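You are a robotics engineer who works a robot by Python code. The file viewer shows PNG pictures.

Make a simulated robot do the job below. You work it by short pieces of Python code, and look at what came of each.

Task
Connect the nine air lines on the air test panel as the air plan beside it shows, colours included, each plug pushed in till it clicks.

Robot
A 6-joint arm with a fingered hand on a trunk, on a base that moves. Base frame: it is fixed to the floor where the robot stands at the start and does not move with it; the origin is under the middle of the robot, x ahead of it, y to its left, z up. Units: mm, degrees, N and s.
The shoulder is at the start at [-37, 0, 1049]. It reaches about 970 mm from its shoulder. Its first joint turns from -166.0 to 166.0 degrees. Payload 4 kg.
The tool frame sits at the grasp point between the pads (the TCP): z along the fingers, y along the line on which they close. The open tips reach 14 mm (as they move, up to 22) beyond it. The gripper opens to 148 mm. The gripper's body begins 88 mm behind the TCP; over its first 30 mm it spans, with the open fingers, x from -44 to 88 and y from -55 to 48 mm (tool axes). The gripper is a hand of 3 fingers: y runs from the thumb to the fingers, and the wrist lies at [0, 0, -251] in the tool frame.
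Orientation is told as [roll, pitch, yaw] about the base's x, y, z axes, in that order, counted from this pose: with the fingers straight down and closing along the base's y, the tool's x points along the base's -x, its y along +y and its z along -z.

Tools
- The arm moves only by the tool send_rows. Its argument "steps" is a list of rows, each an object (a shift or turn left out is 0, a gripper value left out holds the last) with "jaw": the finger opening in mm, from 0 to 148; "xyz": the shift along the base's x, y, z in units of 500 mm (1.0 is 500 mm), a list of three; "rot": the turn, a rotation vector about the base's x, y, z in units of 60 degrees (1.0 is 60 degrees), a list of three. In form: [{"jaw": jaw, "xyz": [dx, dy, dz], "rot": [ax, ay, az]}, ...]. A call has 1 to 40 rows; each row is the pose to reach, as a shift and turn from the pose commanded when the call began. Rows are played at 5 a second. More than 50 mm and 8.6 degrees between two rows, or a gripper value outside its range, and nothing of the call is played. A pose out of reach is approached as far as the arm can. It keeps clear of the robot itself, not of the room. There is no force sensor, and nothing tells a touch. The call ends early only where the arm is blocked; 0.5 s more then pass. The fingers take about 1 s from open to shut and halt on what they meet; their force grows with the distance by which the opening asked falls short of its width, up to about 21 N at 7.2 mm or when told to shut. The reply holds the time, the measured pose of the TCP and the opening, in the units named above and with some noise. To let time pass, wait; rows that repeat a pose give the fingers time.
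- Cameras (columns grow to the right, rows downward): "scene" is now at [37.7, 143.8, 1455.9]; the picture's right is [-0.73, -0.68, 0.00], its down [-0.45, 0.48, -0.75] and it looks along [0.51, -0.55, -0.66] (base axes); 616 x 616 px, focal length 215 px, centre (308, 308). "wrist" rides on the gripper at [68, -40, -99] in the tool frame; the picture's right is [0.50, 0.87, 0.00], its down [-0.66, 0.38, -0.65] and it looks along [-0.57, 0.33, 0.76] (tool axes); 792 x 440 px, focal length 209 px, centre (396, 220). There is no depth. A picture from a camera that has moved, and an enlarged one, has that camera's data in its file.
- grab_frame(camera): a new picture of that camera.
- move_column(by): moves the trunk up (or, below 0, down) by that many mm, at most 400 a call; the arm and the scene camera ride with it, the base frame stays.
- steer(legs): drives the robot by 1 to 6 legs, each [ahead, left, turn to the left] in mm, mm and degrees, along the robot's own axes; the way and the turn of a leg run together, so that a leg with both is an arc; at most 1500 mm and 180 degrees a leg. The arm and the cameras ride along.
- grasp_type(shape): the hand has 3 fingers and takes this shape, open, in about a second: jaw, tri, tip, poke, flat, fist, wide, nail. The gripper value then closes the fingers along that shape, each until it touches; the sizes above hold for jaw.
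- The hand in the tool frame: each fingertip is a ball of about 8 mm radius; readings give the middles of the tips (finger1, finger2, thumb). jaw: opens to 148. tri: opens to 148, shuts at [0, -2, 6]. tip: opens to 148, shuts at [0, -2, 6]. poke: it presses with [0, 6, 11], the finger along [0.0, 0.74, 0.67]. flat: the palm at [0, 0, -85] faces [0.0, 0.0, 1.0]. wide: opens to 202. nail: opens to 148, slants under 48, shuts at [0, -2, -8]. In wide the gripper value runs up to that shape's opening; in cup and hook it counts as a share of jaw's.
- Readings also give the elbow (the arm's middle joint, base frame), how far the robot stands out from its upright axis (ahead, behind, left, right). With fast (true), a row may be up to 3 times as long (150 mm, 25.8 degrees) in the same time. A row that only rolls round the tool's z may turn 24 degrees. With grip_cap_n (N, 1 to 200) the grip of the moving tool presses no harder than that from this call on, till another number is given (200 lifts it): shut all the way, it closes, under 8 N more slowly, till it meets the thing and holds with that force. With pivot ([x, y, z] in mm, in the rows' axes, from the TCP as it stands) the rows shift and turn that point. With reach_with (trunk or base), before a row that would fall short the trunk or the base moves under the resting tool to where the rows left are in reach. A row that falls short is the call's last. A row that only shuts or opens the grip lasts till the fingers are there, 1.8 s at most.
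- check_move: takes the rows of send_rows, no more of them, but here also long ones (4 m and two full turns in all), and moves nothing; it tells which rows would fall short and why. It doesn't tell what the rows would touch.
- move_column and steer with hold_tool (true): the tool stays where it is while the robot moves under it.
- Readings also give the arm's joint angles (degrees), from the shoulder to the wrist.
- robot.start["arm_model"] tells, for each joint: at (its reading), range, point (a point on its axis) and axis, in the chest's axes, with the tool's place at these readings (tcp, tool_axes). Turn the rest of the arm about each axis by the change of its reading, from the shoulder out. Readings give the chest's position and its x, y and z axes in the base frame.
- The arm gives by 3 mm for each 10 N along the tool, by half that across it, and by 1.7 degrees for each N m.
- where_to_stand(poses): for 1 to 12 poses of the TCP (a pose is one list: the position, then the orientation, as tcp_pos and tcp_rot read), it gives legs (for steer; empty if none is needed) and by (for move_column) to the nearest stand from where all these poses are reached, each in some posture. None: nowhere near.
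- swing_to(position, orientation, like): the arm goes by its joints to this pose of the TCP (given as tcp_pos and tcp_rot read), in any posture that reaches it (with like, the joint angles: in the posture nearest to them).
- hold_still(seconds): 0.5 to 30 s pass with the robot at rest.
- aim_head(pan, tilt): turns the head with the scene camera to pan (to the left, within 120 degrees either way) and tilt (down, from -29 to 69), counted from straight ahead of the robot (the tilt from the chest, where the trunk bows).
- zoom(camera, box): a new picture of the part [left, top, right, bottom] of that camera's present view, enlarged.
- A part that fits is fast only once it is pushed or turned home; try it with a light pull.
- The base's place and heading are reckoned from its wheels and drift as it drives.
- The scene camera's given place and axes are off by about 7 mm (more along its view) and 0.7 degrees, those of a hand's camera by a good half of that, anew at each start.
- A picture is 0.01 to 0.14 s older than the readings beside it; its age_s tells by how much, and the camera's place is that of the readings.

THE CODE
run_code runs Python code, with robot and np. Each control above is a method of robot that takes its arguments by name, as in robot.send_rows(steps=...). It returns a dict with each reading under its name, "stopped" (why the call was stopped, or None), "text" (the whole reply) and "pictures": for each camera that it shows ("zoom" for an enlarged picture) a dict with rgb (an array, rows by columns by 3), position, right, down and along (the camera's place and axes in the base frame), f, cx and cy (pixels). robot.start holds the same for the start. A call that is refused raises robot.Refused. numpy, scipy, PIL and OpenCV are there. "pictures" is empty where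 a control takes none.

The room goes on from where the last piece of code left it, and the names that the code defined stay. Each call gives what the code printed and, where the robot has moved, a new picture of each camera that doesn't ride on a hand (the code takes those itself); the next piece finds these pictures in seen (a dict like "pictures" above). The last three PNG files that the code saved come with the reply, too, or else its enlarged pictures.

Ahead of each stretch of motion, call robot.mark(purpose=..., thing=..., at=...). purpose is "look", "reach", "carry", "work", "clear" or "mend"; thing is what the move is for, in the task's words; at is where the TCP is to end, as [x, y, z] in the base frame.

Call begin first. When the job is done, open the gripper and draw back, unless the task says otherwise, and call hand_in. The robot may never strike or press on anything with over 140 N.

Request:
begin()

```text
The code runs in /workdir/runs/start0.
t: 0.0
tcp_pos: [93.5, -332.1, 1235.2]
tcp_rot: [0.0, -0.1, 0.0]
opening: 148.1
shape: jaw
fingertips: [[71.3, 41.1, 5.5], [-71.3, 40.5, 6.3], [0.1, -81.9, 6.2]]
joint angles: [81.5, -6.2, 0.0, 89.5, 10.2, 95.0, -170.5]
elbow: [31.4, 0.8, 1418.2]
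trunk travel left (down, up): [-200.0, 117.0]
robot x, y, heading: [-2.8, -3.3, 0.2]
stands out: [260.0, 309.0, 360.0, 424.0]
chest position: [-66.3, 0.8, 1053.6]
chest axes: [[0.9839, 0.0, -0.1789], [0.0, 1.0, 0.0], [0.1789, 0.0, 0.9839]]
head pan, tilt: [-47.1, 41.2]
at 0 s; pictures: scene
```

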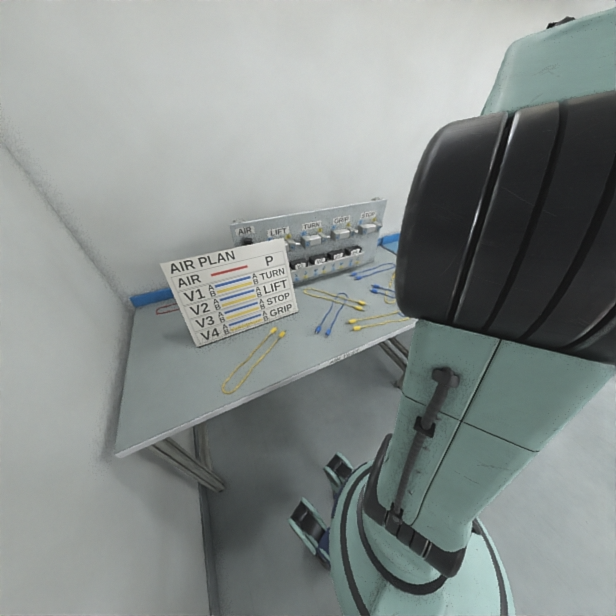

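```python
import json
from PIL import Image
print(robot.start.keys())
print(robot.start['arm_model'])
p=robot.start['pictures']['scene']
print({k:v for k,v in p.items() if k!='rgb'})
r=robot.zoom(camera='scene',box=[155,225,305,375])
Image.fromarray(r['pictures']['zoom']['rgb']).save('a.png')
r=robot.zoom(camera='scene',box=[225,180,395,350])
Image.fromarray(r['pictures']['zoom']['rgb']).save('b.png')
r=robot.grab_frame(camera='wrist')
Image.fromarray(r['pictures']['wrist']['rgb']).save('c.png')
print(r['text'])
```

```text
dict_keys(['stopped', 'text', 't', 'tcp_pos', 'tcp_rot', 'opening', 'shape', 'fingertips', 'joint angles', 'elbow', 'trunk travel left (down, up)', 'robot x, y, heading', 'stands out', 'chest position', 'chest axes', 'head pan, tilt', 'pictures', 'arm_model'])
{'at': [81.53, -6.18, 0.0, 89.55, 10.21, 95.02, -170.5], 'range': [[-164.0, 164.0], [-84.0, 118.0], [0.0, 0.0], [2.0, 147.0], [-164.0, 164.0], [-115.0, 115.0], [-172.0, 172.0]], 'point': [[30.0, 0.0, -167.5], [30.0, 0.0, 0.0], [28.2, 12.0, 111.7], [29.6, 2.5, 376.3], [45.2, -101.8, 426.9], [79.5, -332.7, 454.0], [92.0, -332.7, 385.1]], 'axis': [[0.0, 0.0, -1.0], [0.9891, 0.1472, 0.0], [0.0, 0.0, 0.0], [0.9891, 0.1472, 0.0], [0.1462, -0.9825, 0.1155], [0.9704, 0.1651, 0.1761], [0.1786, -0.0001, -0.9839]], 'slides': [False, False, False, False, False, False, False], 'tcp': [124.3, -332.7, 207.4], 'tool_axes': [[-0.9839, -0.0002, -0.1786], [-0.0001, 1.0, -0.0001], [0.1786, -0.0001, -0.9839]]}
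{'position': array([  37.7,  143.8, 1455.9]), 'right': array([-0.7324, -0.6808,  0.    ]), 'down': array([-0.4485,  0.4825, -0.7524]), 'along': array([ 0.5122, -0.5511, -0.6587]), 'f': 214.7, 'cx': 308.0, 'cy': 308.0, 'age_s': 0.036}
taken
at 0 s; pictures: a.png, b.png, c.png
```

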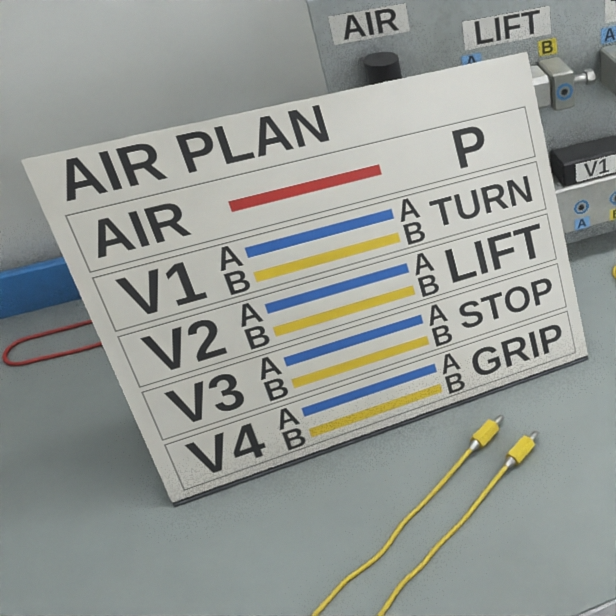

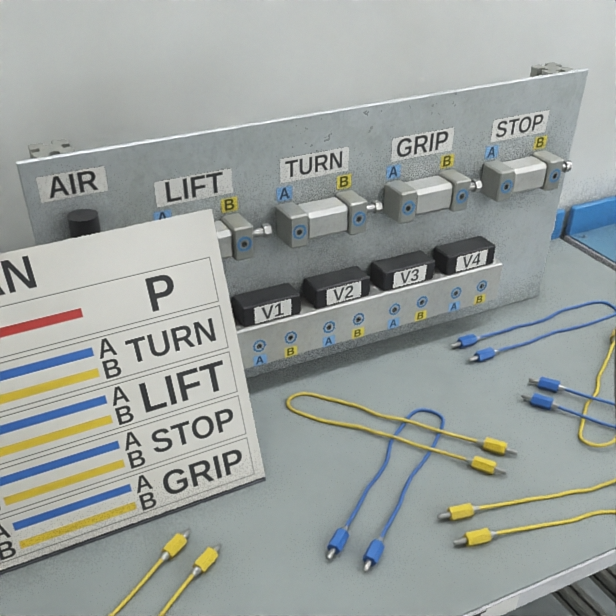

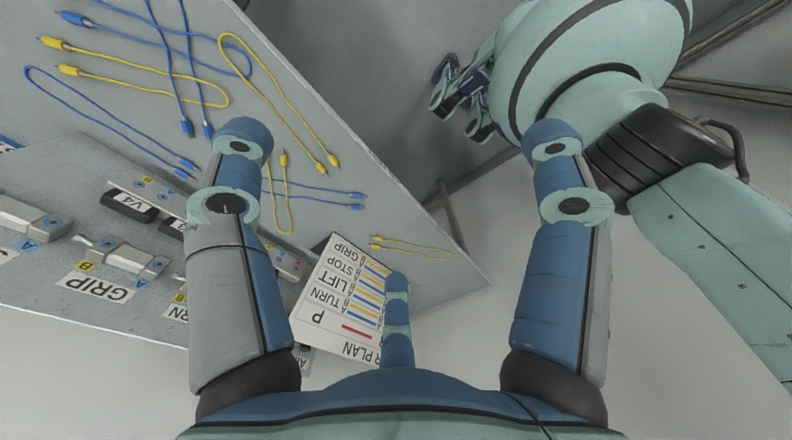

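```python
import numpy as np, cv2
from scipy.spatial.transform import Rotation as Rot
np.set_printoptions(precision=1,suppress=True,linewidth=160)
def ray(p,u,v):
    d=np.array(p['along'])+np.array(p['right'])*(u-p['cx'])/p['f']+np.array(p['down'])*(v-p['cy'])/p['f']
    return np.array(p['position'],float),d/np.linalg.norm(d)
def onz(p,u,v,z):
    o,d=ray(p,u,v); return o+d*(z-o[2])/d[2]
def onplane(p,u,v,P,n):
    o,d=ray(p,u,v); return o+d*((np.array(P)-o)@n)/(d@n)
def proj(p,X):
    q=np.array(X,float)-p['position']; z=q@p['along']
    return np.array([p['cx']+p['f']*(q@p['right'])/z,p['cy']+p['f']*(q@p['down'])/z])
def tri(obs):
    A=np.zeros((3,3));b=np.zeros(3);rs=[]
    for p,u,v in obs:
        o,d=ray(p,u,v);M=np.eye(3)-np.outer(d,d);A+=M;b+=M@o;rs.append((o,M))
    X=np.linalg.solve(A,b)
    return X,[round(float(np.linalg.norm(M@(X-o))),1) for o,M in rs]
def save(p,n): Image.fromarray(p['rgb']).save(n)
def zoom(cam,box,n=None):
    p=robot.zoom(camera=cam,box=[int(b) for b in box])['pictures']['zoom']
    if n: save(p,n)
    return p
def grab(cam,n=None):
    p=robot.grab_frame(camera=cam)['pictures'][cam]
    if n: save(p,n)
    return p
S0=robot.start['pictures']['scene']
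W0=grab('wrist')
Z1=zoom('scene',[270,240,410,380],'a.png')
Z2=zoom('wrist',[0,0,300,300],'b.png')
Z3=zoom('wrist',[230,130,490,390],'c.png')
for z in (Z1,Z2,Z3,W0): print({k:v for k,v in z.items() if k!='rgb'},z['rgb'].shape)
```

```text
{'position': array([  37.7,  143.8, 1455.9]), 'right': array([-0.7, -0.7,  0. ]), 'down': array([-0.4,  0.5, -0.8]), 'along': array([ 0.5, -0.6, -0.7]), 'f': 944.7, 'cx': 167.2, 'cy': 299.2, 'age_s': 0.036} (616, 616, 3)
{'position': array([  25. , -372.6, 1334.3]), 'right': array([-0.5,  0.9, -0. ]), 'down': array([0.7, 0.4, 0.7]), 'along': array([ 0.6,  0.3, -0.8]), 'f': 306.2, 'cx': 580.8, 'cy': 322.7, 'age_s': 0.034} (440, 792, 3)
{'position': array([  25. , -372.6, 1334.3]), 'right': array([-0.5,  0.9, -0. ]), 'down': array([0.7, 0.4, 0.7]), 'along': array([ 0.6,  0.3, -0.8]), 'f': 353.3, 'cx': 456.9, 'cy': 152.3, 'age_s': 0.034} (440, 792, 3)
{'position': array([  25. , -372.6, 1334.3]), 'right': array([-0.5,  0.9, -0. ]), 'down': array([0.7, 0.4, 0.7]), 'along': array([ 0.6,  0.3, -0.8]), 'f': 208.8, 'cx': 396.0, 'cy': 220.0, 'age_s': 0.034} (440, 792, 3)
at 0 s; pictures: a.png, b.png, c.png
```

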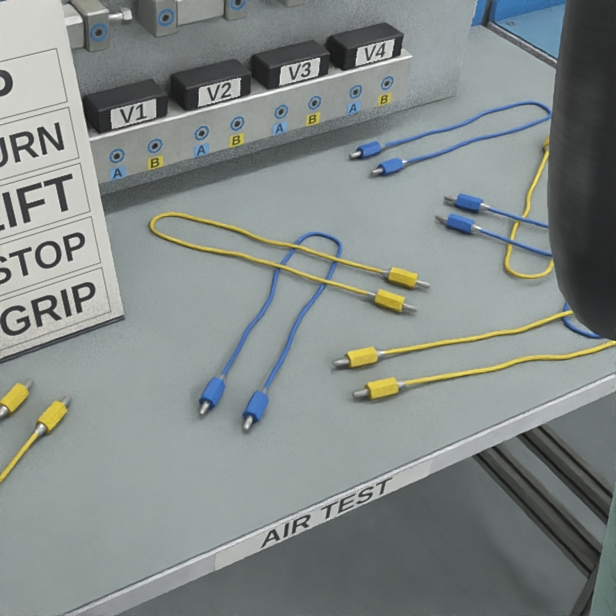

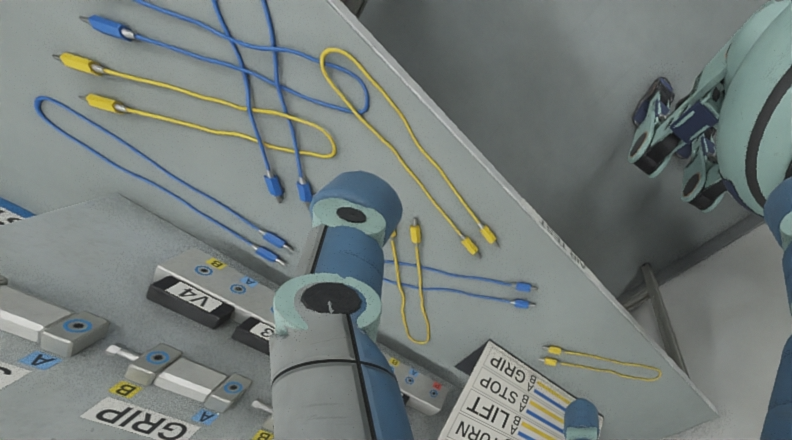

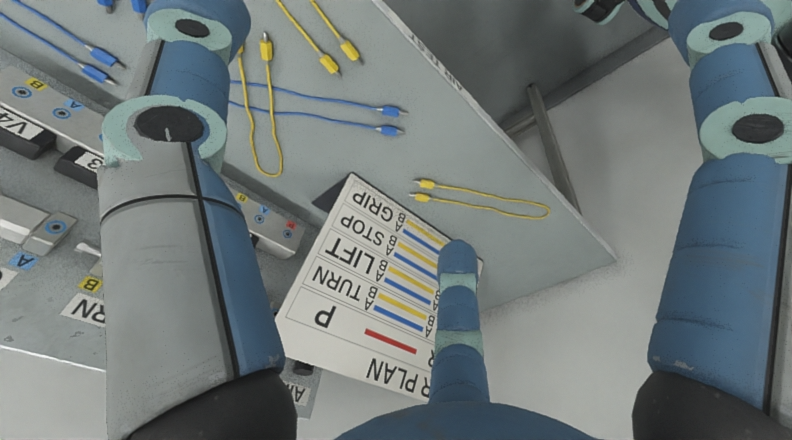

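```python
np.set_printoptions(precision=3,suppress=True,linewidth=160)
pts={'b1':[(Z1,212,393),(Z3,388,131)],'b2':[(Z1,256,406),(Z3,390,111)],
'y1':[(Z1,361,357),(Z3,329,65)],'y2':[(Z1,382,388),(Z3,350,51)],
'y3':[(Z1,389,299),(Z3,266,50)],
'b3':[(Z1,368,150),(Z2,266,255)],'b4':[(Z1,392,166),(Z2,274,240)],
'V4B':[(Z1,387,83),(Z2,204,270)],'V4A':[(Z1,355,92),(Z2,238,289)],
'corner':[(S0,116,455),(Z3,616,261)],'plan':[(Z1,122,318),(Z3,352,173)]}
for k,o in pts.items(): print(k,*tri(o))
```

```text
b1 [ 392.926 -292.931  860.439] [3.3, 3.3]
b2 [ 354.512 -306.016  860.928] [2.4, 2.4]
y1 [ 322.218 -414.149  863.411] [3.0, 3.0]
y2 [ 287.315 -395.06   862.504] [2.5, 2.5]
y3 [ 346.235 -498.244  862.528] [1.7, 1.7]
b3 [ 512.941 -711.612  860.993] [3.6, 3.6]
b4 [ 470.537 -695.908  864.543] [3.0, 3.0]
V4B [ 521.38  -746.933  929.477] [2.2, 2.2]
V4A [ 537.9   -706.572  928.886] [3.0, 3.0]
corner [486.859 343.345 852.481] [5.8, 5.8]
plan [ 521.631 -312.008  856.116] [3.7, 3.7]
at 0 s; pictures: none, as the robot has not moved
```

```python
def ortho(p,z,xr,yr,s=1.0,grid=100):
    # image: up = +x, left = +y
    xs=np.arange(xr[1],xr[0],-1/s); ys=np.arange(yr[1],yr[0],-1/s)
    X,Y=np.meshgrid(xs,ys,indexing='ij')
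    Q=np.stack([X,Y,np.full_like(X,z)],-1)-p['position']
    zz=Q@p['along']; zz=np.where(zz<1,1,zz)
    u=p['cx']+p['f']*(Q@p['right'])/zz; v=p['cy']+p['f']*(Q@p['down'])/zz
    im=cv2.remap(p['rgb'],u.astype('f4'),v.astype('f4'),cv2.INTER_CUBIC)
    im=np.ascontiguousarray(im)
    if grid:
        for x in range(int(np.ceil(xr[0]/grid)*grid),int(xr[1]),grid):
            r=int((xr[1]-x)*s); cv2.line(im,(0,r),(12,r),(255,0,0),1); cv2.putText(im,str(x),(14,r+4),0,0.4,(255,0,0),1)
        for y in range(int(np.ceil(yr[0]/grid)*grid),int(yr[1]),grid):
            c=int((yr[1]-y)*s); cv2.line(im,(c,0),(c,12),(255,0,0),1); cv2.putText(im,str(y),(c-14,24),0,0.4,(255,0,0),1)
    return im
Z4=zoom('scene',[100,160,440,500])
Image.fromarray(ortho(Z4,857,(-200,1300),(-1300,500),0.6)).save('a.png')
Image.fromarray(ortho(W0,857,(-200,1300),(-1300,500),0.6)).save('b.png')
save(Z4,'c.png')
print(onz(S0,116,455,855),onz(Z1,615,378,855),onz(Z1,70,612,855),onz(S0,131,308,855))
```

```text
[477.983 342.458 855.   ] [ 143.996 -550.469  855.   ] [328.314 -68.866 855.   ] [1055.768  153.065  855.   ]
at 0 s; pictures: a.png, b.png, c.png
```

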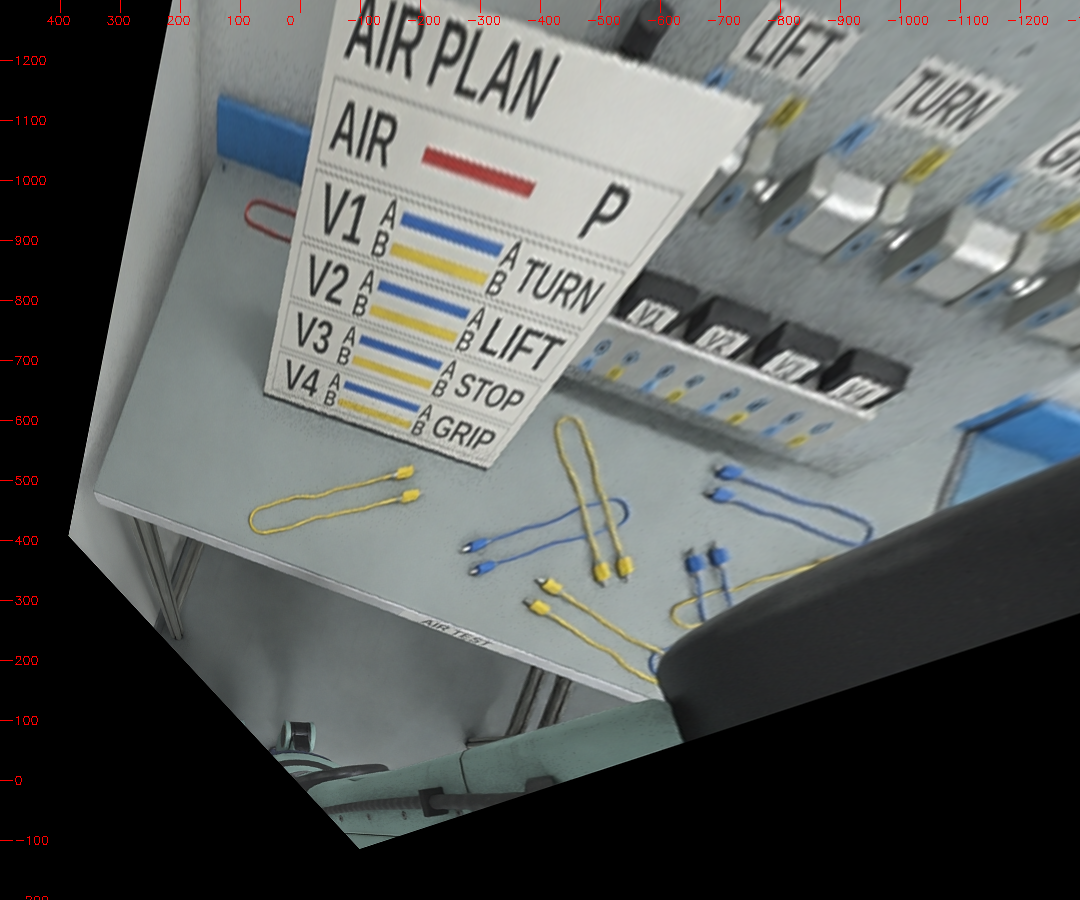

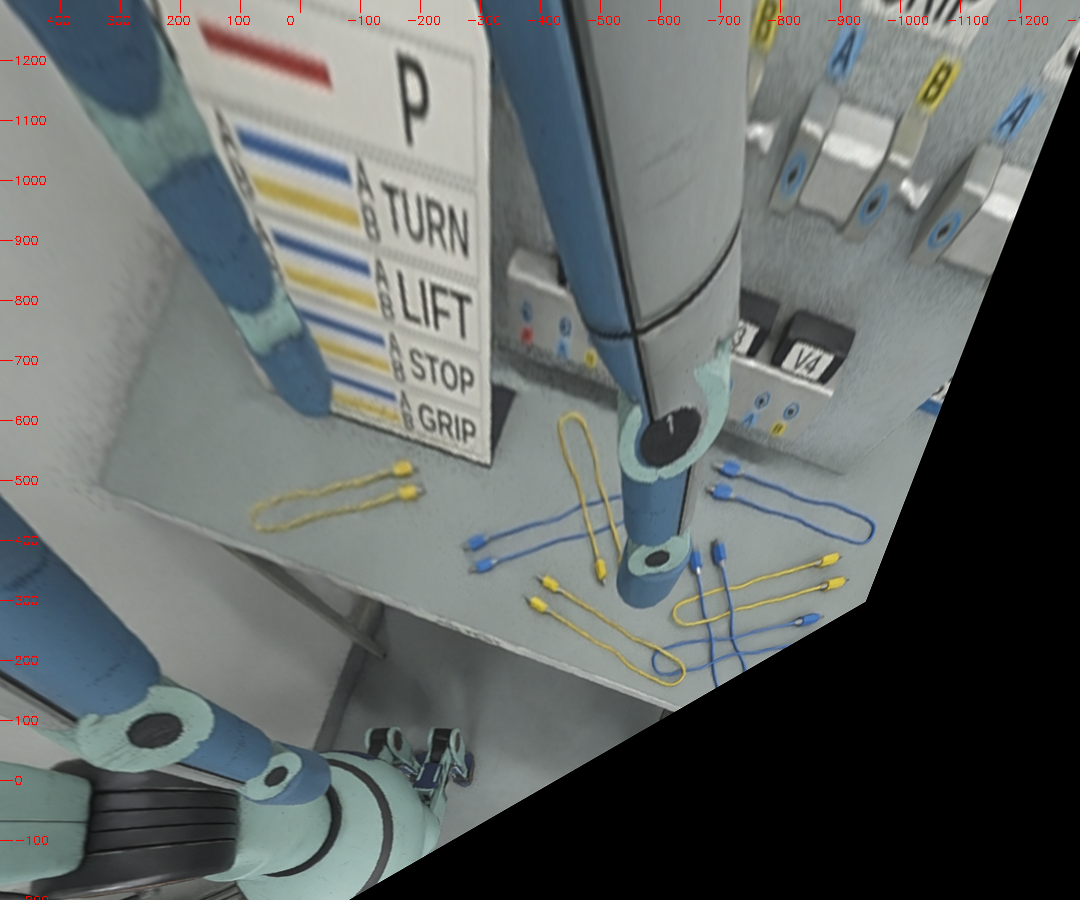

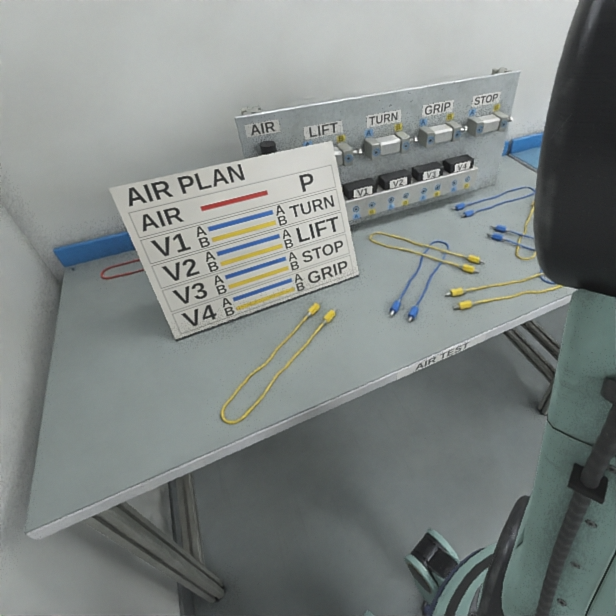

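```python
import time
Z5=zoom('wrist',[0,150,260,294],'a.png')
Z6=zoom('wrist',[230,230,470,400],'b.png')
Z7=zoom('wrist',[380,0,620,160],'c.png')
```

```text
at 0 s; pictures: a.png, b.png, c.png
```

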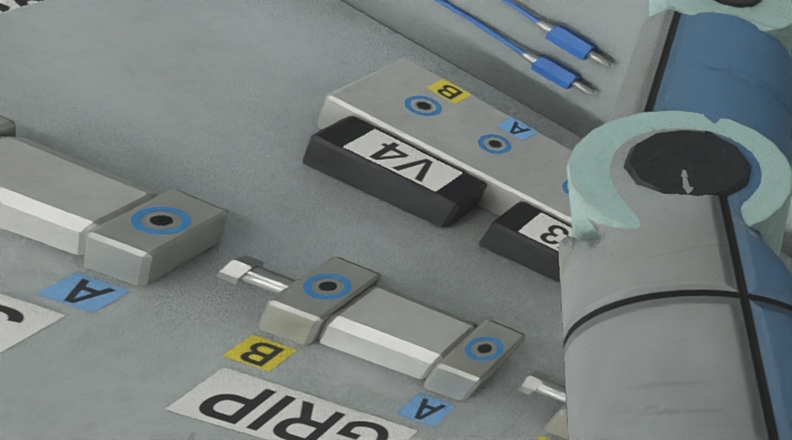

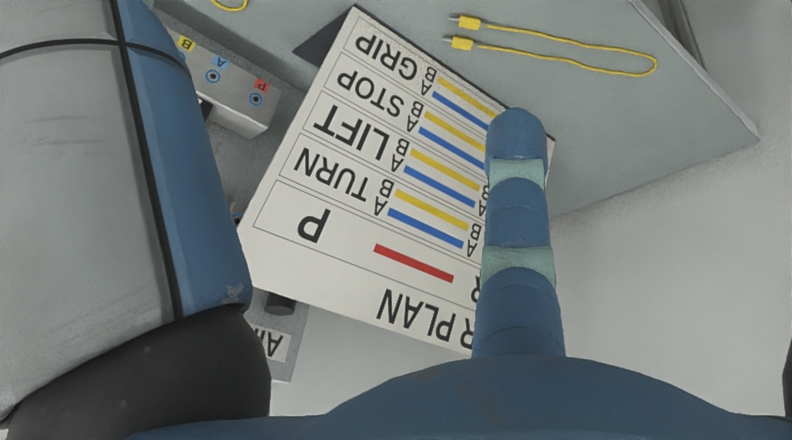

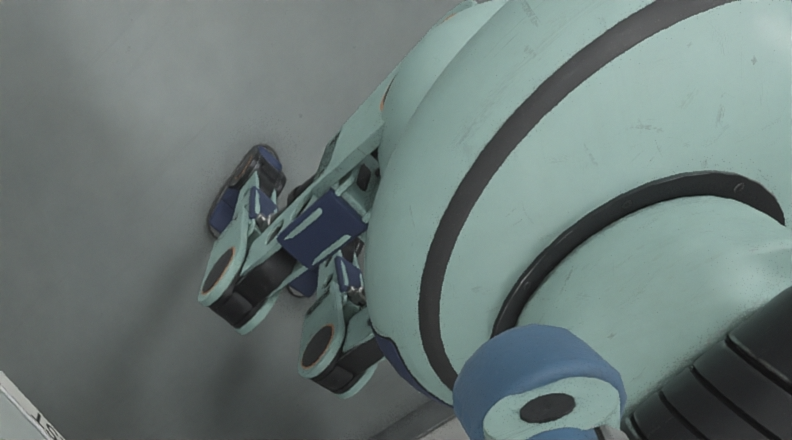

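```python
Z8=zoom('scene',[300,190,400,290],'a.png')
Z9=zoom('scene',[220,200,320,300],'b.png')
```

```text
at 0 s; pictures: a.png, b.png
```

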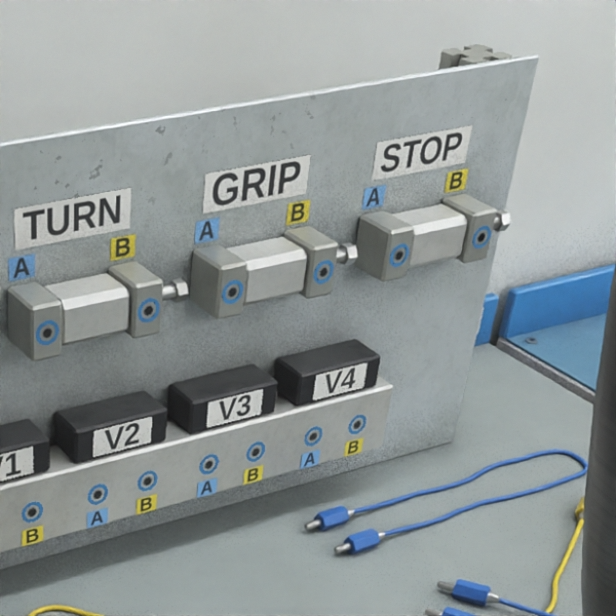

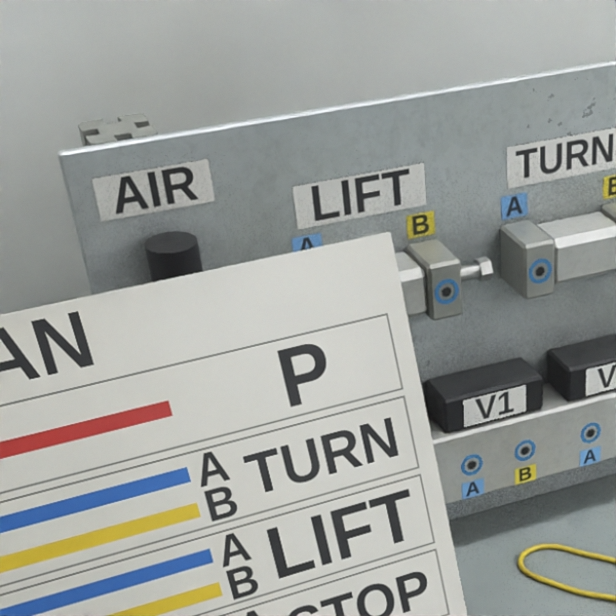

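```python
np.set_printoptions(precision=1,suppress=True,linewidth=160)
TH=np.radians(-20.5); O=np.array([478.,342,0])
def RT():
    return np.array([[np.sin(TH),-np.cos(TH),0],[np.cos(TH),np.sin(TH),0],[0,0,1]])
def T(X): return RT()@(np.array(X,float)-O)      # base -> table (u right, v in, z)
def B(U): return RT().T@np.array(U,float)+O
pts={'V4B':[(Z8,357,425),(Z5,423,105)],'V4A':[(Z8,314,437),(Z5,495,144)],
'STOPA':[(Z8,399,254),(Z5,161,220)],'GRIPB':[(Z8,324,271),(Z5,327,286)],'GRIPA':[(Z8,232,291),(Z5,484,348)],
'V1A':[(Z9,471,465),(Z6,213,75)],
'lblA_stop':[(Z8,375,197),(Z5,84,292)],'lblB_grip':[(Z8,299,212),(Z5,260,353)],'lblA_grip':[(Z8,207,231),(Z5,427,409)],
'manTRfront':[(Z8,392,384),(Z5,329,97)],'manBRfront':[(Z8,384,448),(Z5,406,59)],
'signTR':[(Z9,390,233),(Z6,252,290)],'panelTL':[(Z9,60,152),(Z6,291,381)],'panelBR':[(Z8,452,441),(Z2,122,196)],
'signBR':[(Z1,122,318),(Z6,357,5)],'signBL':[(Z4,176,338),(Z6,555,139)]}
for k,o in pts.items():
    X,e=tri(o); print(k,T(X),e)
n=RT()[1]
for k,(p,u,v) in dict(V1B=(Z8,32,512),V2A=(Z8,98,494),V2B=(Z8,148,481),V3A=(Z8,209,464),V3B=(Z8,255,452),V4A=(Z8,314,437),V4B=(Z8,357,425),P=(Z6,255,99),V1A=(Z9,471,465),
   STOPB=(Z8,481,237),TURNB=(Z8,149,310),TURNA=(Z8,47,333),LIFTB=(Z9,446,292)).items():
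    print(k,T(onplane(p,u,v,B([0,422,0]),n)))
print('panelTR',T(onplane(Z8,538,56,B([0,465,0]),n)))
print(T([0,0,0]))
```

```text
V4B [1004.8  422.1  929.3] [2.8, 2.8]
V4A [960.1 419.8 930.9] [3.1, 3.1]
STOPA [1016.8  420.5 1069.3] [2.1, 2.1]
GRIPB [ 947.5  419.6 1069.5] [2.4, 2.4]
GRIPA [ 868.7  421.2 1068.7] [2.3, 2.3]
V1A [664.1 422.8 928.2] [2.5, 2.5]
lblA_stop [1015.7  456.6 1100.9] [2.5, 2.5]
lblB_grip [ 946.9  457.3 1100.8] [2.7, 2.7]
lblA_grip [ 868.2  458.7 1099.5] [2.7, 2.7]
manTRfront [1034.3  421.8  958.4] [1.9, 1.9]
manBRfront [1033.3  417.4  904.7] [3.9, 3.9]
signTR [ 579.6  322.4 1158.9] [2.4, 2.4]
panelTL [ 434.6  460.7 1180.4] [1.3, 1.3]
panelBR [1143.6  451.4  865.4] [2.5, 2.5]
signBR [596.5 267.  857.4] [2.6, 2.6]
signBL [205.9 258.3 858. ] [0.2, 0.2]
V1B [708.4 422.  925.9]
V2A [764.3 422.  926.2]
V2B [808.1 422.  925.9]
V3A [863.2 422.  926.6]
V3B [906.2 422.  926.3]
V4A [963.2 422.  925.6]
V4B [1005.9  422.   926.1]
P [607.8 422.  933.5]
V1A [664.3 422.  925.7]
STOPB [1097.7  422.  1065.6]
TURNB [ 801.   422.  1064.9]
TURNA [ 721.1  422.  1064.3]
LIFTB [ 651.5  422.  1064.1]
panelTR [1158.5  465.  1178.3]
[ 487.7 -328.     0. ]
at 0 s; pictures: none, as the robot has not moved
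```

```python
def orthoT(p,z,ur,vr,s=1.0,grid=50):
    us=np.arange(ur[0],ur[1],1/s); vs=np.arange(vr[1],vr[0],-1/s)
    U,V=np.meshgrid(us,vs)
    P=np.stack([U,V,np.full_like(U,z)],-1)@RT()+O
    Q=P-p['position']
    zz=Q@p['along']; zz=np.where(zz<1,1,zz)
    u=p['cx']+p['f']*(Q@p['right'])/zz; v=p['cy']+p['f']*(Q@p['down'])/zz
    im=np.ascontiguousarray(cv2.remap(p['rgb'],u.astype('f4'),v.astype('f4'),cv2.INTER_CUBIC))
    if grid:
        for x in range(int(np.ceil(vr[0]/grid)*grid),int(vr[1]),grid):
            r=int((vr[1]-x)*s); cv2.line(im,(0,r),(8,r),(255,0,0),1); cv2.putText(im,str(x),(10,r+4),0,0.35,(255,0,0),1)
        for y in range(int(np.ceil(ur[0]/grid)*grid),int(ur[1]),grid):
            c=int((y-ur[0])*s); cv2.line(im,(c,0),(c,8),(255,0,0),1); cv2.putText(im,str(y),(c-12,20),0,0.35,(255,0,0),1)
    return im
def saveim(im,n): Image.fromarray(im).save(n)
Za=zoom('wrist',[20,0,152,74],'a.png')
Zb=zoom('wrist',[330,255,470,335],'b.png')
saveim(orthoT(Za,866,(1120,1260),(200,340),5,10),'c.png')
```

```text
at 0 s; pictures: a.png, b.png, c.png
```

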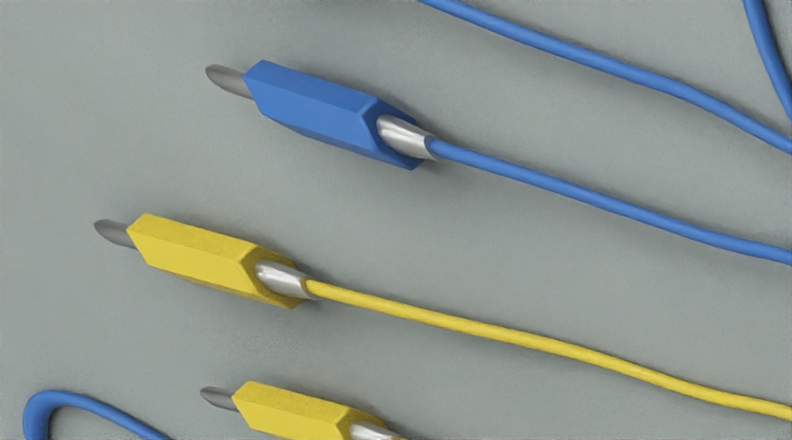

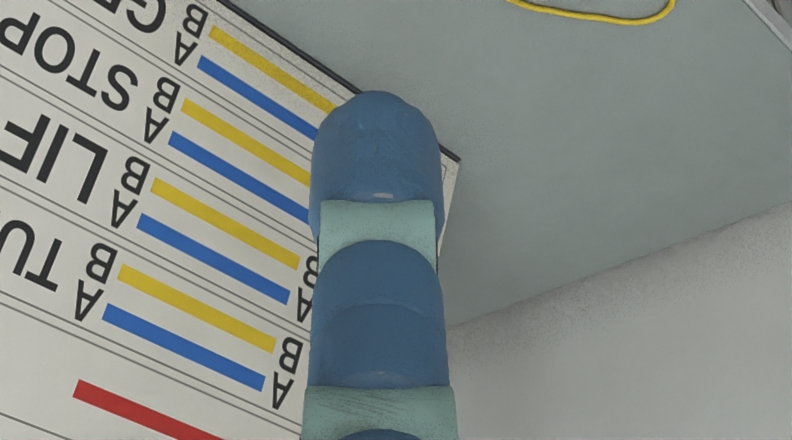

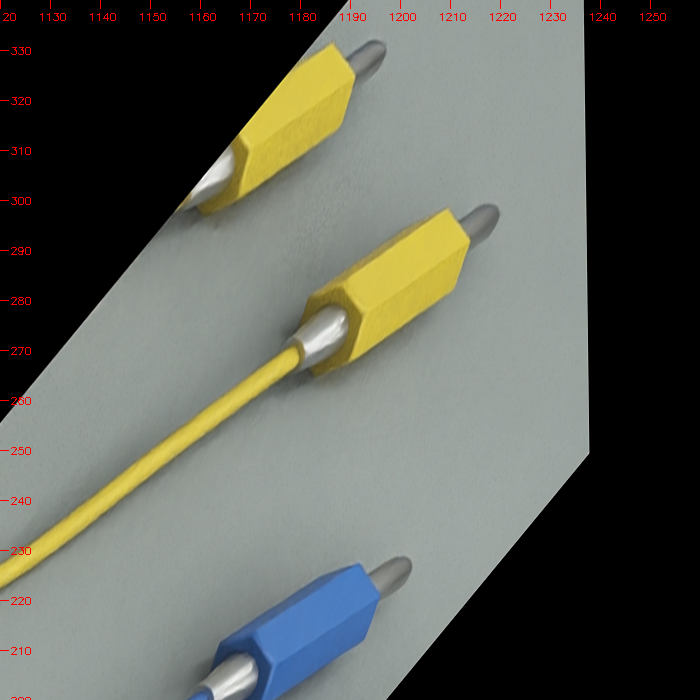

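```python
Zc=zoom('scene',[210,255,410,455])
Zd=zoom('wrist',[0,0,400,222])
saveim(orthoT(Zc,863,(200,1100),(-30,470),1.3),'a.png')
saveim(orthoT(Zd,863,(550,1450),(-30,470),1.3),'b.png')
```

```text
at 0 s; pictures: a.png, b.png
```

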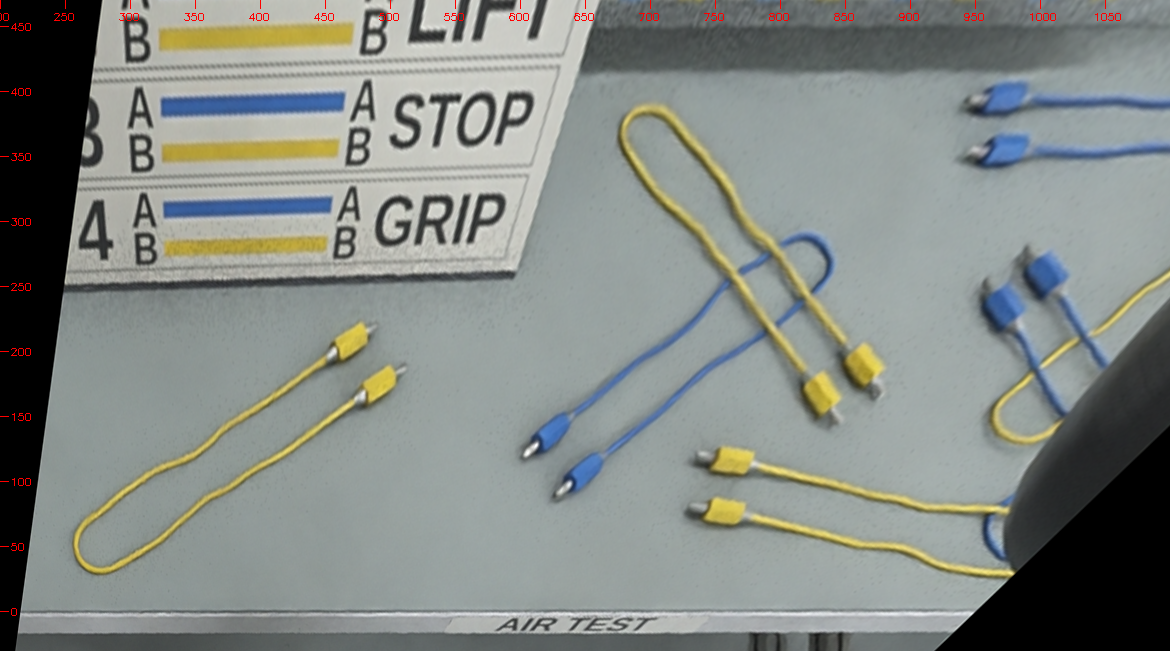

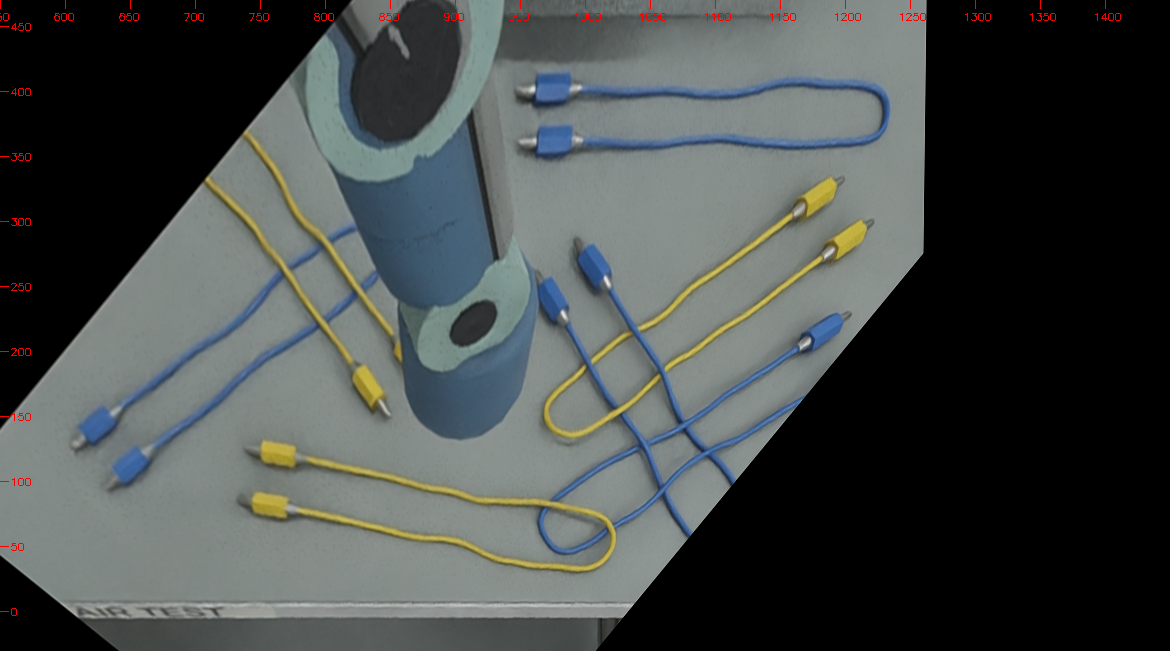

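```python
AM=robot.start['arm_model']
IDX=[0,1,3,4,5,6]
Q0=np.array(AM['at'])[IDX]; AX=np.array(AM['axis'])[IDX]; AX/=np.linalg.norm(AX,axis=1)[:,None]; PT=np.array(AM['point'])[IDX]
RNG=np.array(AM['range'])[IDX]
TCP0=np.array(AM['tcp']); RT0=Rot.from_matrix(np.array(AM['tool_axes']).T).as_matrix()
def rv(a,deg): return Rot.from_rotvec(np.asarray(a,float)*np.radians(deg)).as_matrix()
def fk(q,chest):
    R=chest[1].copy(); p=chest[0].copy(); pts=[];axs=[]
    for i in range(6):
        pts.append(R@PT[i]+p); axs.append(R@AX[i])
        Ri=rv(AX[i],q[i]-Q0[i]); p=p+R@(PT[i]-Ri@PT[i]); R=R@Ri
    return R@TCP0+p,R@RT0,np.array(pts),np.array(axs)
def chest_of(r): return np.array(r['chest position'],float),Rot.from_matrix(np.array(r['chest axes'],float).T).as_matrix()
RD=np.diag([-1.,1,-1])
def R_of(rpy): return Rot.from_euler('xyz',rpy,degrees=True).as_matrix()@RD
def rpy_of(R): return Rot.from_matrix(R@RD).as_euler('xyz',degrees=True)
def ik(P,R,chest,q):
    q=np.array(q,float)
    for it in range(80):
        p,Rc,pts,axs=fk(q,chest)
        e=np.r_[P-p,200*Rot.from_matrix(R@Rc.T).as_rotvec()]
        if np.linalg.norm(e)<0.05: return q,True
        J=np.array([np.r_[np.cross(axs[i],p-pts[i]),200*axs[i]] for i in range(6)]).T
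        dq=np.degrees(np.linalg.solve(J.T@J+4*np.eye(6),J.T@e))
        m=np.abs(dq).max()
        q+=dq*min(1,15/m)
    return q,False
wrap=lambda a:(np.asarray(a)+180)%360-180
def ik_all(P,R,chest,sign=-1):
    W=P-251*R[:,2]; w=chest[1].T@(W-chest[0])-np.array([30,0,0])
    j1=-np.degrees(np.arctan2(w[1],w[0]))
    for j4 in (0,70,-70,140,-140):
        q,ok=ik(P,R,chest,[j1,30,90,j4,sign*50,0])
        if ok and q[2]>0:
            q=wrap(q)
            if q[4]*sign<0: q[3]+=180;q[5]+=180;q[4]*=-1
            return wrap(q)
    return None
ch=chest_of(robot.start)
print(fk(Q0,ch)[0],rpy_of(fk(Q0,ch)[1]))
EU,EV,EZ=RT()
def gripR(az,theta,third='thumb'):
    # az: nose heading in table frame (deg from +u), theta: hand slant from vertical
    f=EU*np.cos(np.radians(az))+EV*np.sin(np.radians(az)); t=np.radians(theta)
    z=f*np.sin(t)-EZ*np.cos(t); up=f*np.cos(t)+EZ*np.sin(t)
    y=-up; R=np.array([np.cross(y,z),y,z]).T
    if third=='f1': R=R@rv([0,0,1],-120)
    return R
plugs=dict(Y1=(492,174,37),B1=(648,107,220),Y2=(832,168,-58),Y3=(763,118,172),B2=(974,358,180),B3=(973,238,120),Y4=(1203,285,37),B4=(1205,181,35),Red=(350,500,0))
ports=dict(P=(610,927),V1A=(664,927),V2B=(808,927),V3B=(907,927),V4B=(1006,927),AIR=(490,1066),LB=(651,1066),TB=(801,1066),GA=(869,1066),GB=(948,1066),SB=(1097,1066))
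def survey(su,sv,sz=1166,third='thumb',th=55):
    chest=(B([su,sv,sz])-np.array([30,0,0]),np.eye(3))
    for k,(u,v,az) in plugs.items(): print(k,ik_all(B([u,v,880]),gripR(az,th,third),chest))
    for k,(u,z) in ports.items(): print(k,ik_all(B([u,390,z+15]),gripR(90,th,third),chest))
survey(900,-280)
print();survey(560,-280)
```

```text
[  93.1 -331.9 1235.4] [-0.  0.  0.]
Y1 [-39.5  76.2  54.2 130.5 -82.6 135. ]
B1 [  10.2   60.2   94.2 -130.8  -70.  -156.4]
Y2 [   4.6   73.7   59.8  166.6 -100.1  168.2]
Y3 [  30.7   52.   124.9  -94.4  -55.2 -176.1]
B2 [  44.1   85.2   34.  -131.4  -90.4 -126.9]
B3 [  47.8   52.2  123.5  -60.   -52.8 -175.5]
Y4 [ 38.   55.7 108.2  44.6 -42.6 166.3]
B4 [ 42.2  51.8 125.9  34.2 -53.1 178.4]
Red None
P [-11.5  54.3  92.4  58.5 -30.6 145.2]
V1A [ -6.4  51.8  98.7  46.4 -30.8 154.1]
V2B [  9.3  47.9 109.   17.2 -32.6 171.9]
V3B [  21.4   47.2  110.9   -1.3  -33.1 -179.4]
V4B [  33.3   48.1  108.4  -19.9  -32.4 -170.5]
AIR [-20.9  49.4  73.5 105.2 -34.2  98.7]
LB [ -7.7  37.   98.   74.9 -23.6 123.5]
TB [  8.5  31.1 109.4  34.  -17.7 154.2]
GA [ 16.7  30.  111.3  11.  -16.6 171.7]
GB [  26.4   30.2  111.1  -16.9  -16.8 -167.1]
SB [  43.5   34.4  103.   -62.4  -21.2 -132.9]

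Y1 [-14.6  52.9 119.7  93.2 -55.1 171. ]
B1 [  45.8   64.5   82.6 -159.9  -85.6 -166.8]
Y2 [ 35.2  73.2  61.2 143.4 -90.1 148.6]
Y3 [  68.2   62.1   89.  -139.4  -75.6 -157.4]
B2 None
B3 [  77.1   69.5   69.9 -112.3  -62.1 -132.7]
Y4 [ 67.8  74.5  58.   32.3  -8.7 151.3]
B4 [ 74.7  65.9  78.9   1.8 -19.8 178.7]
Red None
P [  26.6   47.4  110.3   -9.3  -33.  -175.7]
V1A [  33.1   48.1  108.5  -19.5  -32.4 -170.7]
V2B [  48.6   52.3   97.4  -49.1  -30.7 -152.3]
V3B [  57.3   57.7   84.2  -71.7  -31.1 -134.3]
V4B [  64.3   66.1   64.7  -94.8  -34.7 -113. ]
AIR [ 11.9  30.5 110.5  24.5 -17.1 161.4]
LB [  31.6   30.9  109.7  -31.4  -17.6 -156.2]
TB [  47.9   36.6   98.8  -73.1  -23.2 -124.8]
GA [  54.1   40.8   90.5  -87.4  -27.  -113.7]
GB [  60.4   47.2   77.9 -101.6  -32.4 -101.9]
SB [  69.6   69.7   32.5 -125.9  -49.8  -75.3]
at 0 s; pictures: none, as the robot has not moved
```

```python
survey(920,-280,third='f1')
Ze=zoom('scene',[270,430,450,610],'a.png')
print(tri([(S0,300,517),(Z7,330,385)]),tri([(S0,335,462),(Z7,232,320)]))
print(tri([(S0,300,517),(Z7,232,320)]),tri([(S0,335,462),(Z7,330,385)]))
```

```text
Y1 [-40.3  79.8  45.9 131.3 -86.2  11.9]
B1 [   8.    60.5   93.3 -129.2  -69.7   84.7]
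Y2 [   3.    74.7   57.6  167.9 -101.6   49.1]
Y3 [ 27.6  51.9 125.4 -91.  -55.   63.3]
B2 [  42.6   82.6   39.7 -130.6  -87.4  111.6]
B3 [ 45.1  51.9 125.1 -56.3 -53.3  63. ]
Y4 [ 35.6  55.4 109.4  46.8 -43.7  46.5]
B4 [ 39.3  51.6 127.1  36.7 -54.   59.1]
Red None
P [-13.2  55.4  89.7  63.1 -30.6  21.5]
V1A [ -8.4  52.6  96.5  50.9 -30.6  30.9]
V2B [  6.9  48.2 108.1  21.  -32.3  49.9]
V3B [ 18.9  47.2 110.9   2.4 -33.1  58.9]
V4B [ 31.   47.8 109.3 -16.  -32.6  67.6]
AIR [-22.3  51.5  69.3 108.4 -35.9 -24.3]
LB [ -9.6  38.2  95.6  79.3 -24.7   0.1]
TB [  6.1  31.6 108.4  40.4 -18.3  29.4]
GA [ 14.2  30.2 111.   18.  -16.8  46.3]
GB [ 23.9  30.  111.4  -9.9 -16.6  67.5]
SB [ 41.3  33.5 104.7 -57.1 -20.3 103.1]
(array([127.6, 100.3, 403.1]), [12.1, 12.1]) (array([ 129.8, -105.1,  432.9]), [8.1, 8.1])
(array([ 184.9,   74.4, -162.5]), [27.7, 27.7]) (array([103. , -43.3, 685. ]), [2.0, 2.0])
at 0 s; pictures: a.png
```

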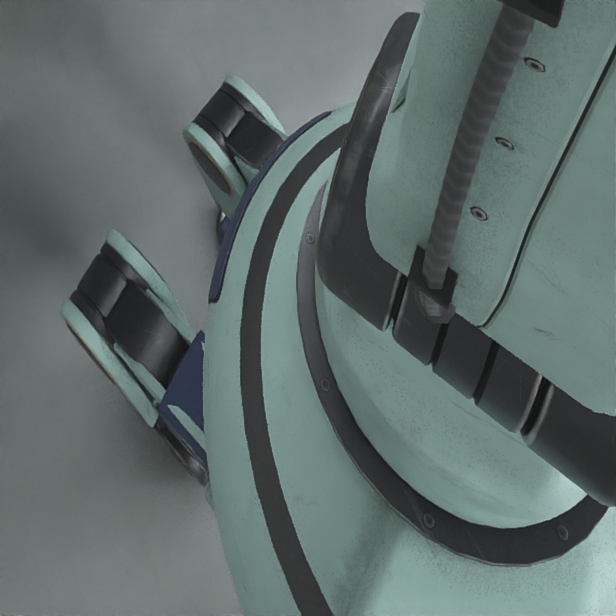

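```python
def show(r):
    print({k:r.get(k) for k in ('stopped','t','tcp_pos','tcp_rot','opening','fingertips','joint angles','robot x, y, heading','chest position')})
robot.mark(purpose='reach',thing='air test panel',at=[18,-763,1350])
r=robot.move_column(by=105); print(r['text'])
r=robot.steer(legs=[[-76,-431,0]]); print(r['text'])
r=robot.aim_head(pan=-32,tilt=45); print(r['text'])
LAST=r
```

```text
t: 1.8
tcp_pos: [91.8, -332.4, 1339.6]
tcp_rot: [0.0, -0.1, 0.0]
opening: 148.1
shape: jaw
fingertips: [[71.3, 41.1, 5.5], [-71.3, 40.5, 6.3], [0.1, -81.9, 6.2]]
joint angles: [78.9, -6.2, 0.0, 92.1, 5.0, 93.2, -168.6]
elbow: [16.9, 5.0, 1535.2]
trunk travel left (down, up): [-305.0, 12.0]
robot x, y, heading: [-2.7, -3.3, 0.2]
stands out: [260.0, 260.0, 360.0, 424.0]
chest position: [-43.5, -1.8, 1160.0]
chest axes: [[0.9961, 0.0, -0.0884], [0.0, 1.0, 0.0], [0.0884, 0.0, 0.9961]]
head pan, tilt: [-47.1, 41.2]
t: 6.2
tcp_pos: [11.6, -765.6, 1341.0]
tcp_rot: [0.0, -0.1, -0.2]
opening: 148.1
shape: jaw
fingertips: [[71.3, 41.1, 5.5], [-71.3, 40.5, 6.3], [0.1, -81.9, 6.2]]
joint angles: [79.0, -6.2, 0.0, 91.9, 5.2, 93.3, -168.7]
elbow: [-56.5, -430.5, 1534.1]
trunk travel left (down, up): [-305.0, 11.0]
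robot x, y, heading: [-81.0, -433.0, -0.2]
stands out: [260.0, 260.0, 361.0, 423.0]
chest position: [-121.7, -432.3, 1161.9]
chest axes: [[0.996, -0.0037, -0.0896], [0.0036, 1.0, -0.0006], [0.0896, 0.0003, 0.996]]
head pan, tilt: [-47.1, 41.2]
t: 7.3
tcp_pos: [11.1, -767.5, 1340.4]
tcp_rot: [0.0, -0.1, -0.2]
opening: 148.1
shape: jaw
fingertips: [[71.3, 41.1, 5.5], [-71.3, 40.5, 6.3], [0.1, -81.9, 6.2]]
joint angles: [79.0, -6.2, 0.0, 91.9, 5.2, 93.3, -168.7]
elbow: [-56.5, -430.5, 1534.1]
trunk travel left (down, up): [-305.0, 11.0]
robot x, y, heading: [-81.1, -433.3, -0.2]
stands out: [260.0, 260.0, 361.0, 424.0]
chest position: [-122.5, -434.2, 1161.3]
chest axes: [[0.996, -0.0036, -0.0895], [0.0036, 1.0, 0.0], [0.0895, -0.0003, 0.996]]
head pan, tilt: [-32.1, 44.9]
at 7 s; pictures: scene
```

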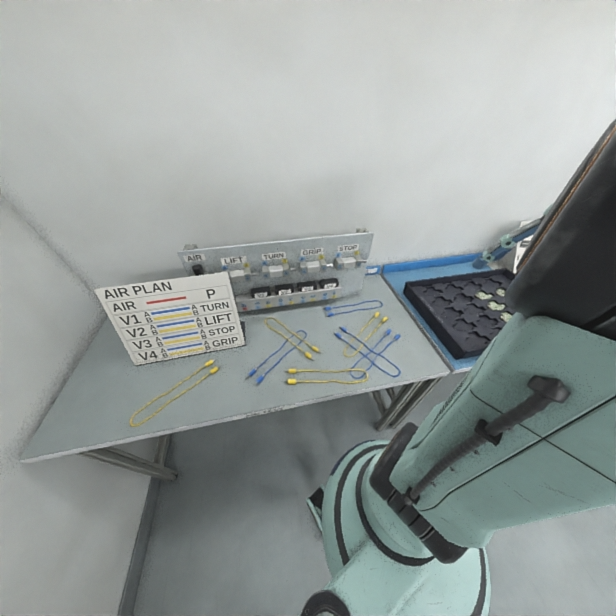

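```python
S1=seen['scene']; print({k:v for k,v in S1.items() if k!='rgb'}, T(S1['position']))
Z10=zoom('scene',[175,215,285,325],'a.png')
Z11=zoom('scene',[270,215,380,325],'b.png')
Z12=zoom('scene',[230,250,450,470])
saveim(orthoT(Z12,863,(550,1450),(-30,520),1.3),'c.png')
W1=grab('wrist')
```

```text
{'position': array([ -36.1, -270.6, 1559.9]), 'right': array([-0.5, -0.8,  0. ]), 'down': array([-0.6,  0.4, -0.7]), 'along': array([ 0.6, -0.4, -0.7]), 'f': 214.7, 'cx': 308.0, 'cy': 308.0, 'age_s': 0.038} [ 753.8 -267.  1559.9]
at 7 s; pictures: a.png, b.png, c.png
```

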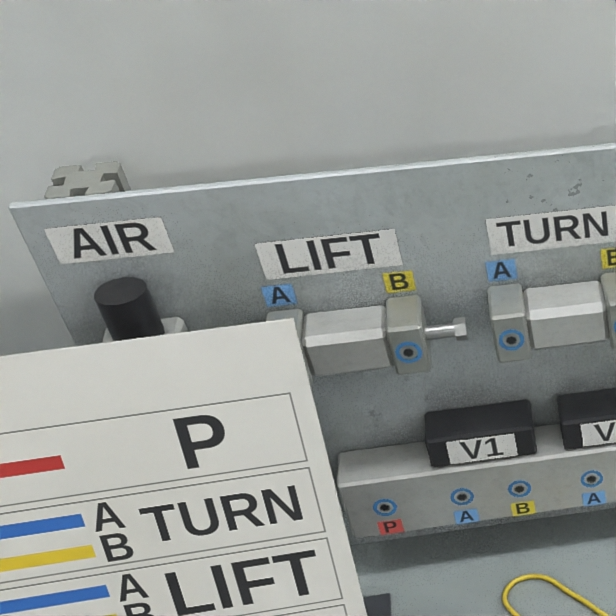

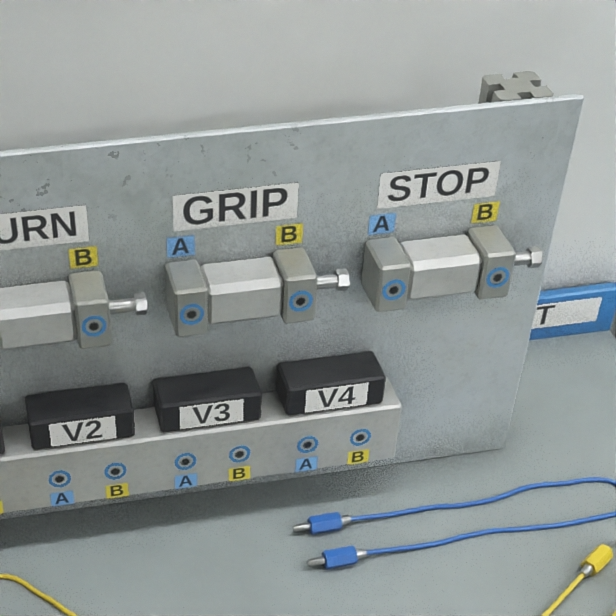

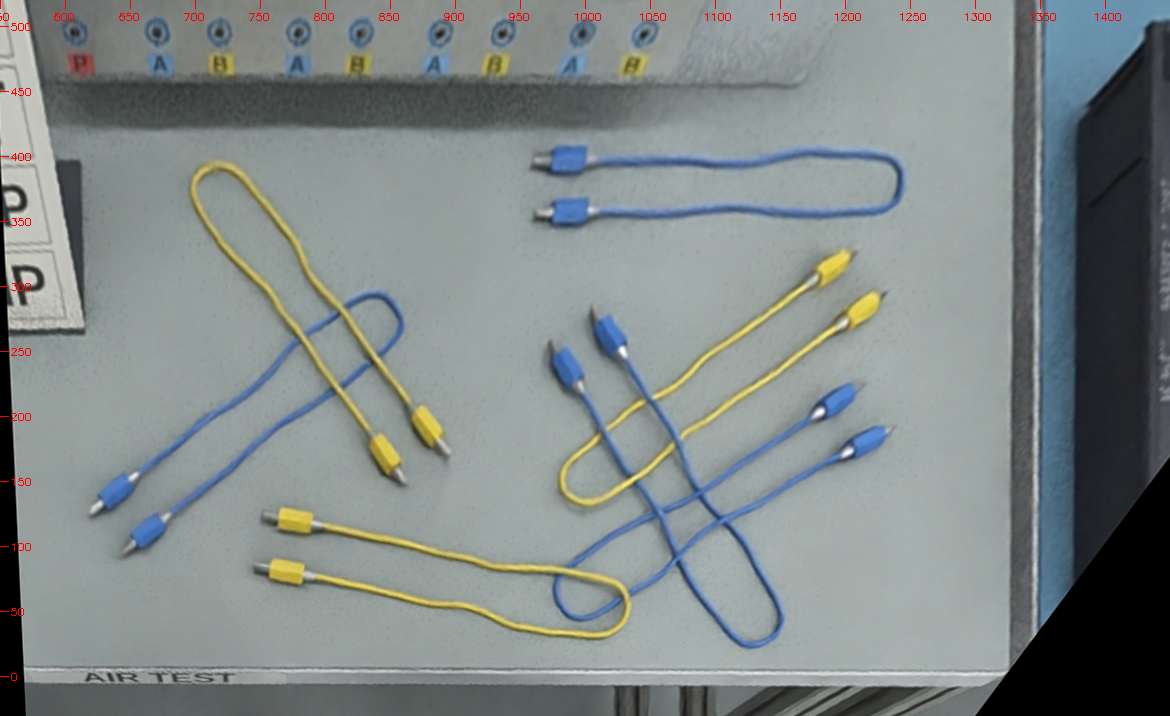

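```python
save(W1,'a.png')
O=O-13*EU   # re-anchor the table frame after the step
ch=chest_of(LAST); qn=np.array(LAST['joint angles'])[IDX]
Rg=gripR(172,55,'f1'); Pg=B([765+70,120-10,865+120])
qg=ik_all(Pg,Rg,ch); print(qg,Pg,rpy_of(Rg))
for s in np.linspace(0,1,11):
    p,R,pts,_=fk(qn+(qg-qn)*s,ch); a=fk(qn,ch)[0]; d=(Pg-a)/np.linalg.norm(Pg-a); off=(p-a)-d*((p-a)@d)
    print(round(s,1),T(p),T(pts[4]),T(pts[2]),round(np.linalg.norm(off)))
```

```text
[  36.1   28.4  132.8 -105.9  -61.    76.1] [ 293.2 -466.5  985. ] [ 35.5  45.2 -73.3]
0.0 [1215.9  -49.2 1340.6] [1216.2  -49.8 1591.2] [ 926.  -232.4 1533.5] 0
0.1 [1280.4  -34.8 1298.4] [1226.6  -16.2 1542.5] [ 944.7 -219.4 1532.4] 77
0.2 [1333.9   -6.1 1265.8] [1228.3   15.5 1492. ] [ 961.2 -203.9 1529.7] 145
0.3 [1368.2   42.3 1237.2] [1221.7   44.1 1440.6] [ 975.4 -186.2 1525.4] 205
0.4 [1373.6  108.1 1205.6] [1207.8   68.2 1389.3] [ 986.8 -166.6 1519.4] 259
0.5 [1342.5  180.1 1165.3] [1187.6   86.7 1338.9] [ 995.2 -145.5 1511.9] 301
0.6 [1272.4  241.1 1115.5] [1162.4   99.1 1290.4] [1000.5 -123.4 1502.9] 318
0.7 [1169.5  272.3 1061.5] [1133.4  104.8 1244.4] [1002.5 -100.6 1492.5] 297
0.8 [1048.5  260.6 1013.9] [1102.1  103.6 1201.7] [1001.1  -77.8 1480.7] 232
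0.9 [930. 203. 985.] [1070.    95.6 1163. ] [ 996.3  -55.2 1467.5] 127
1.0 [835. 110. 985.] [1038.3   81.4 1128.8] [ 988.3  -33.4 1453.1] 0
at 7 s; pictures: a.png
```

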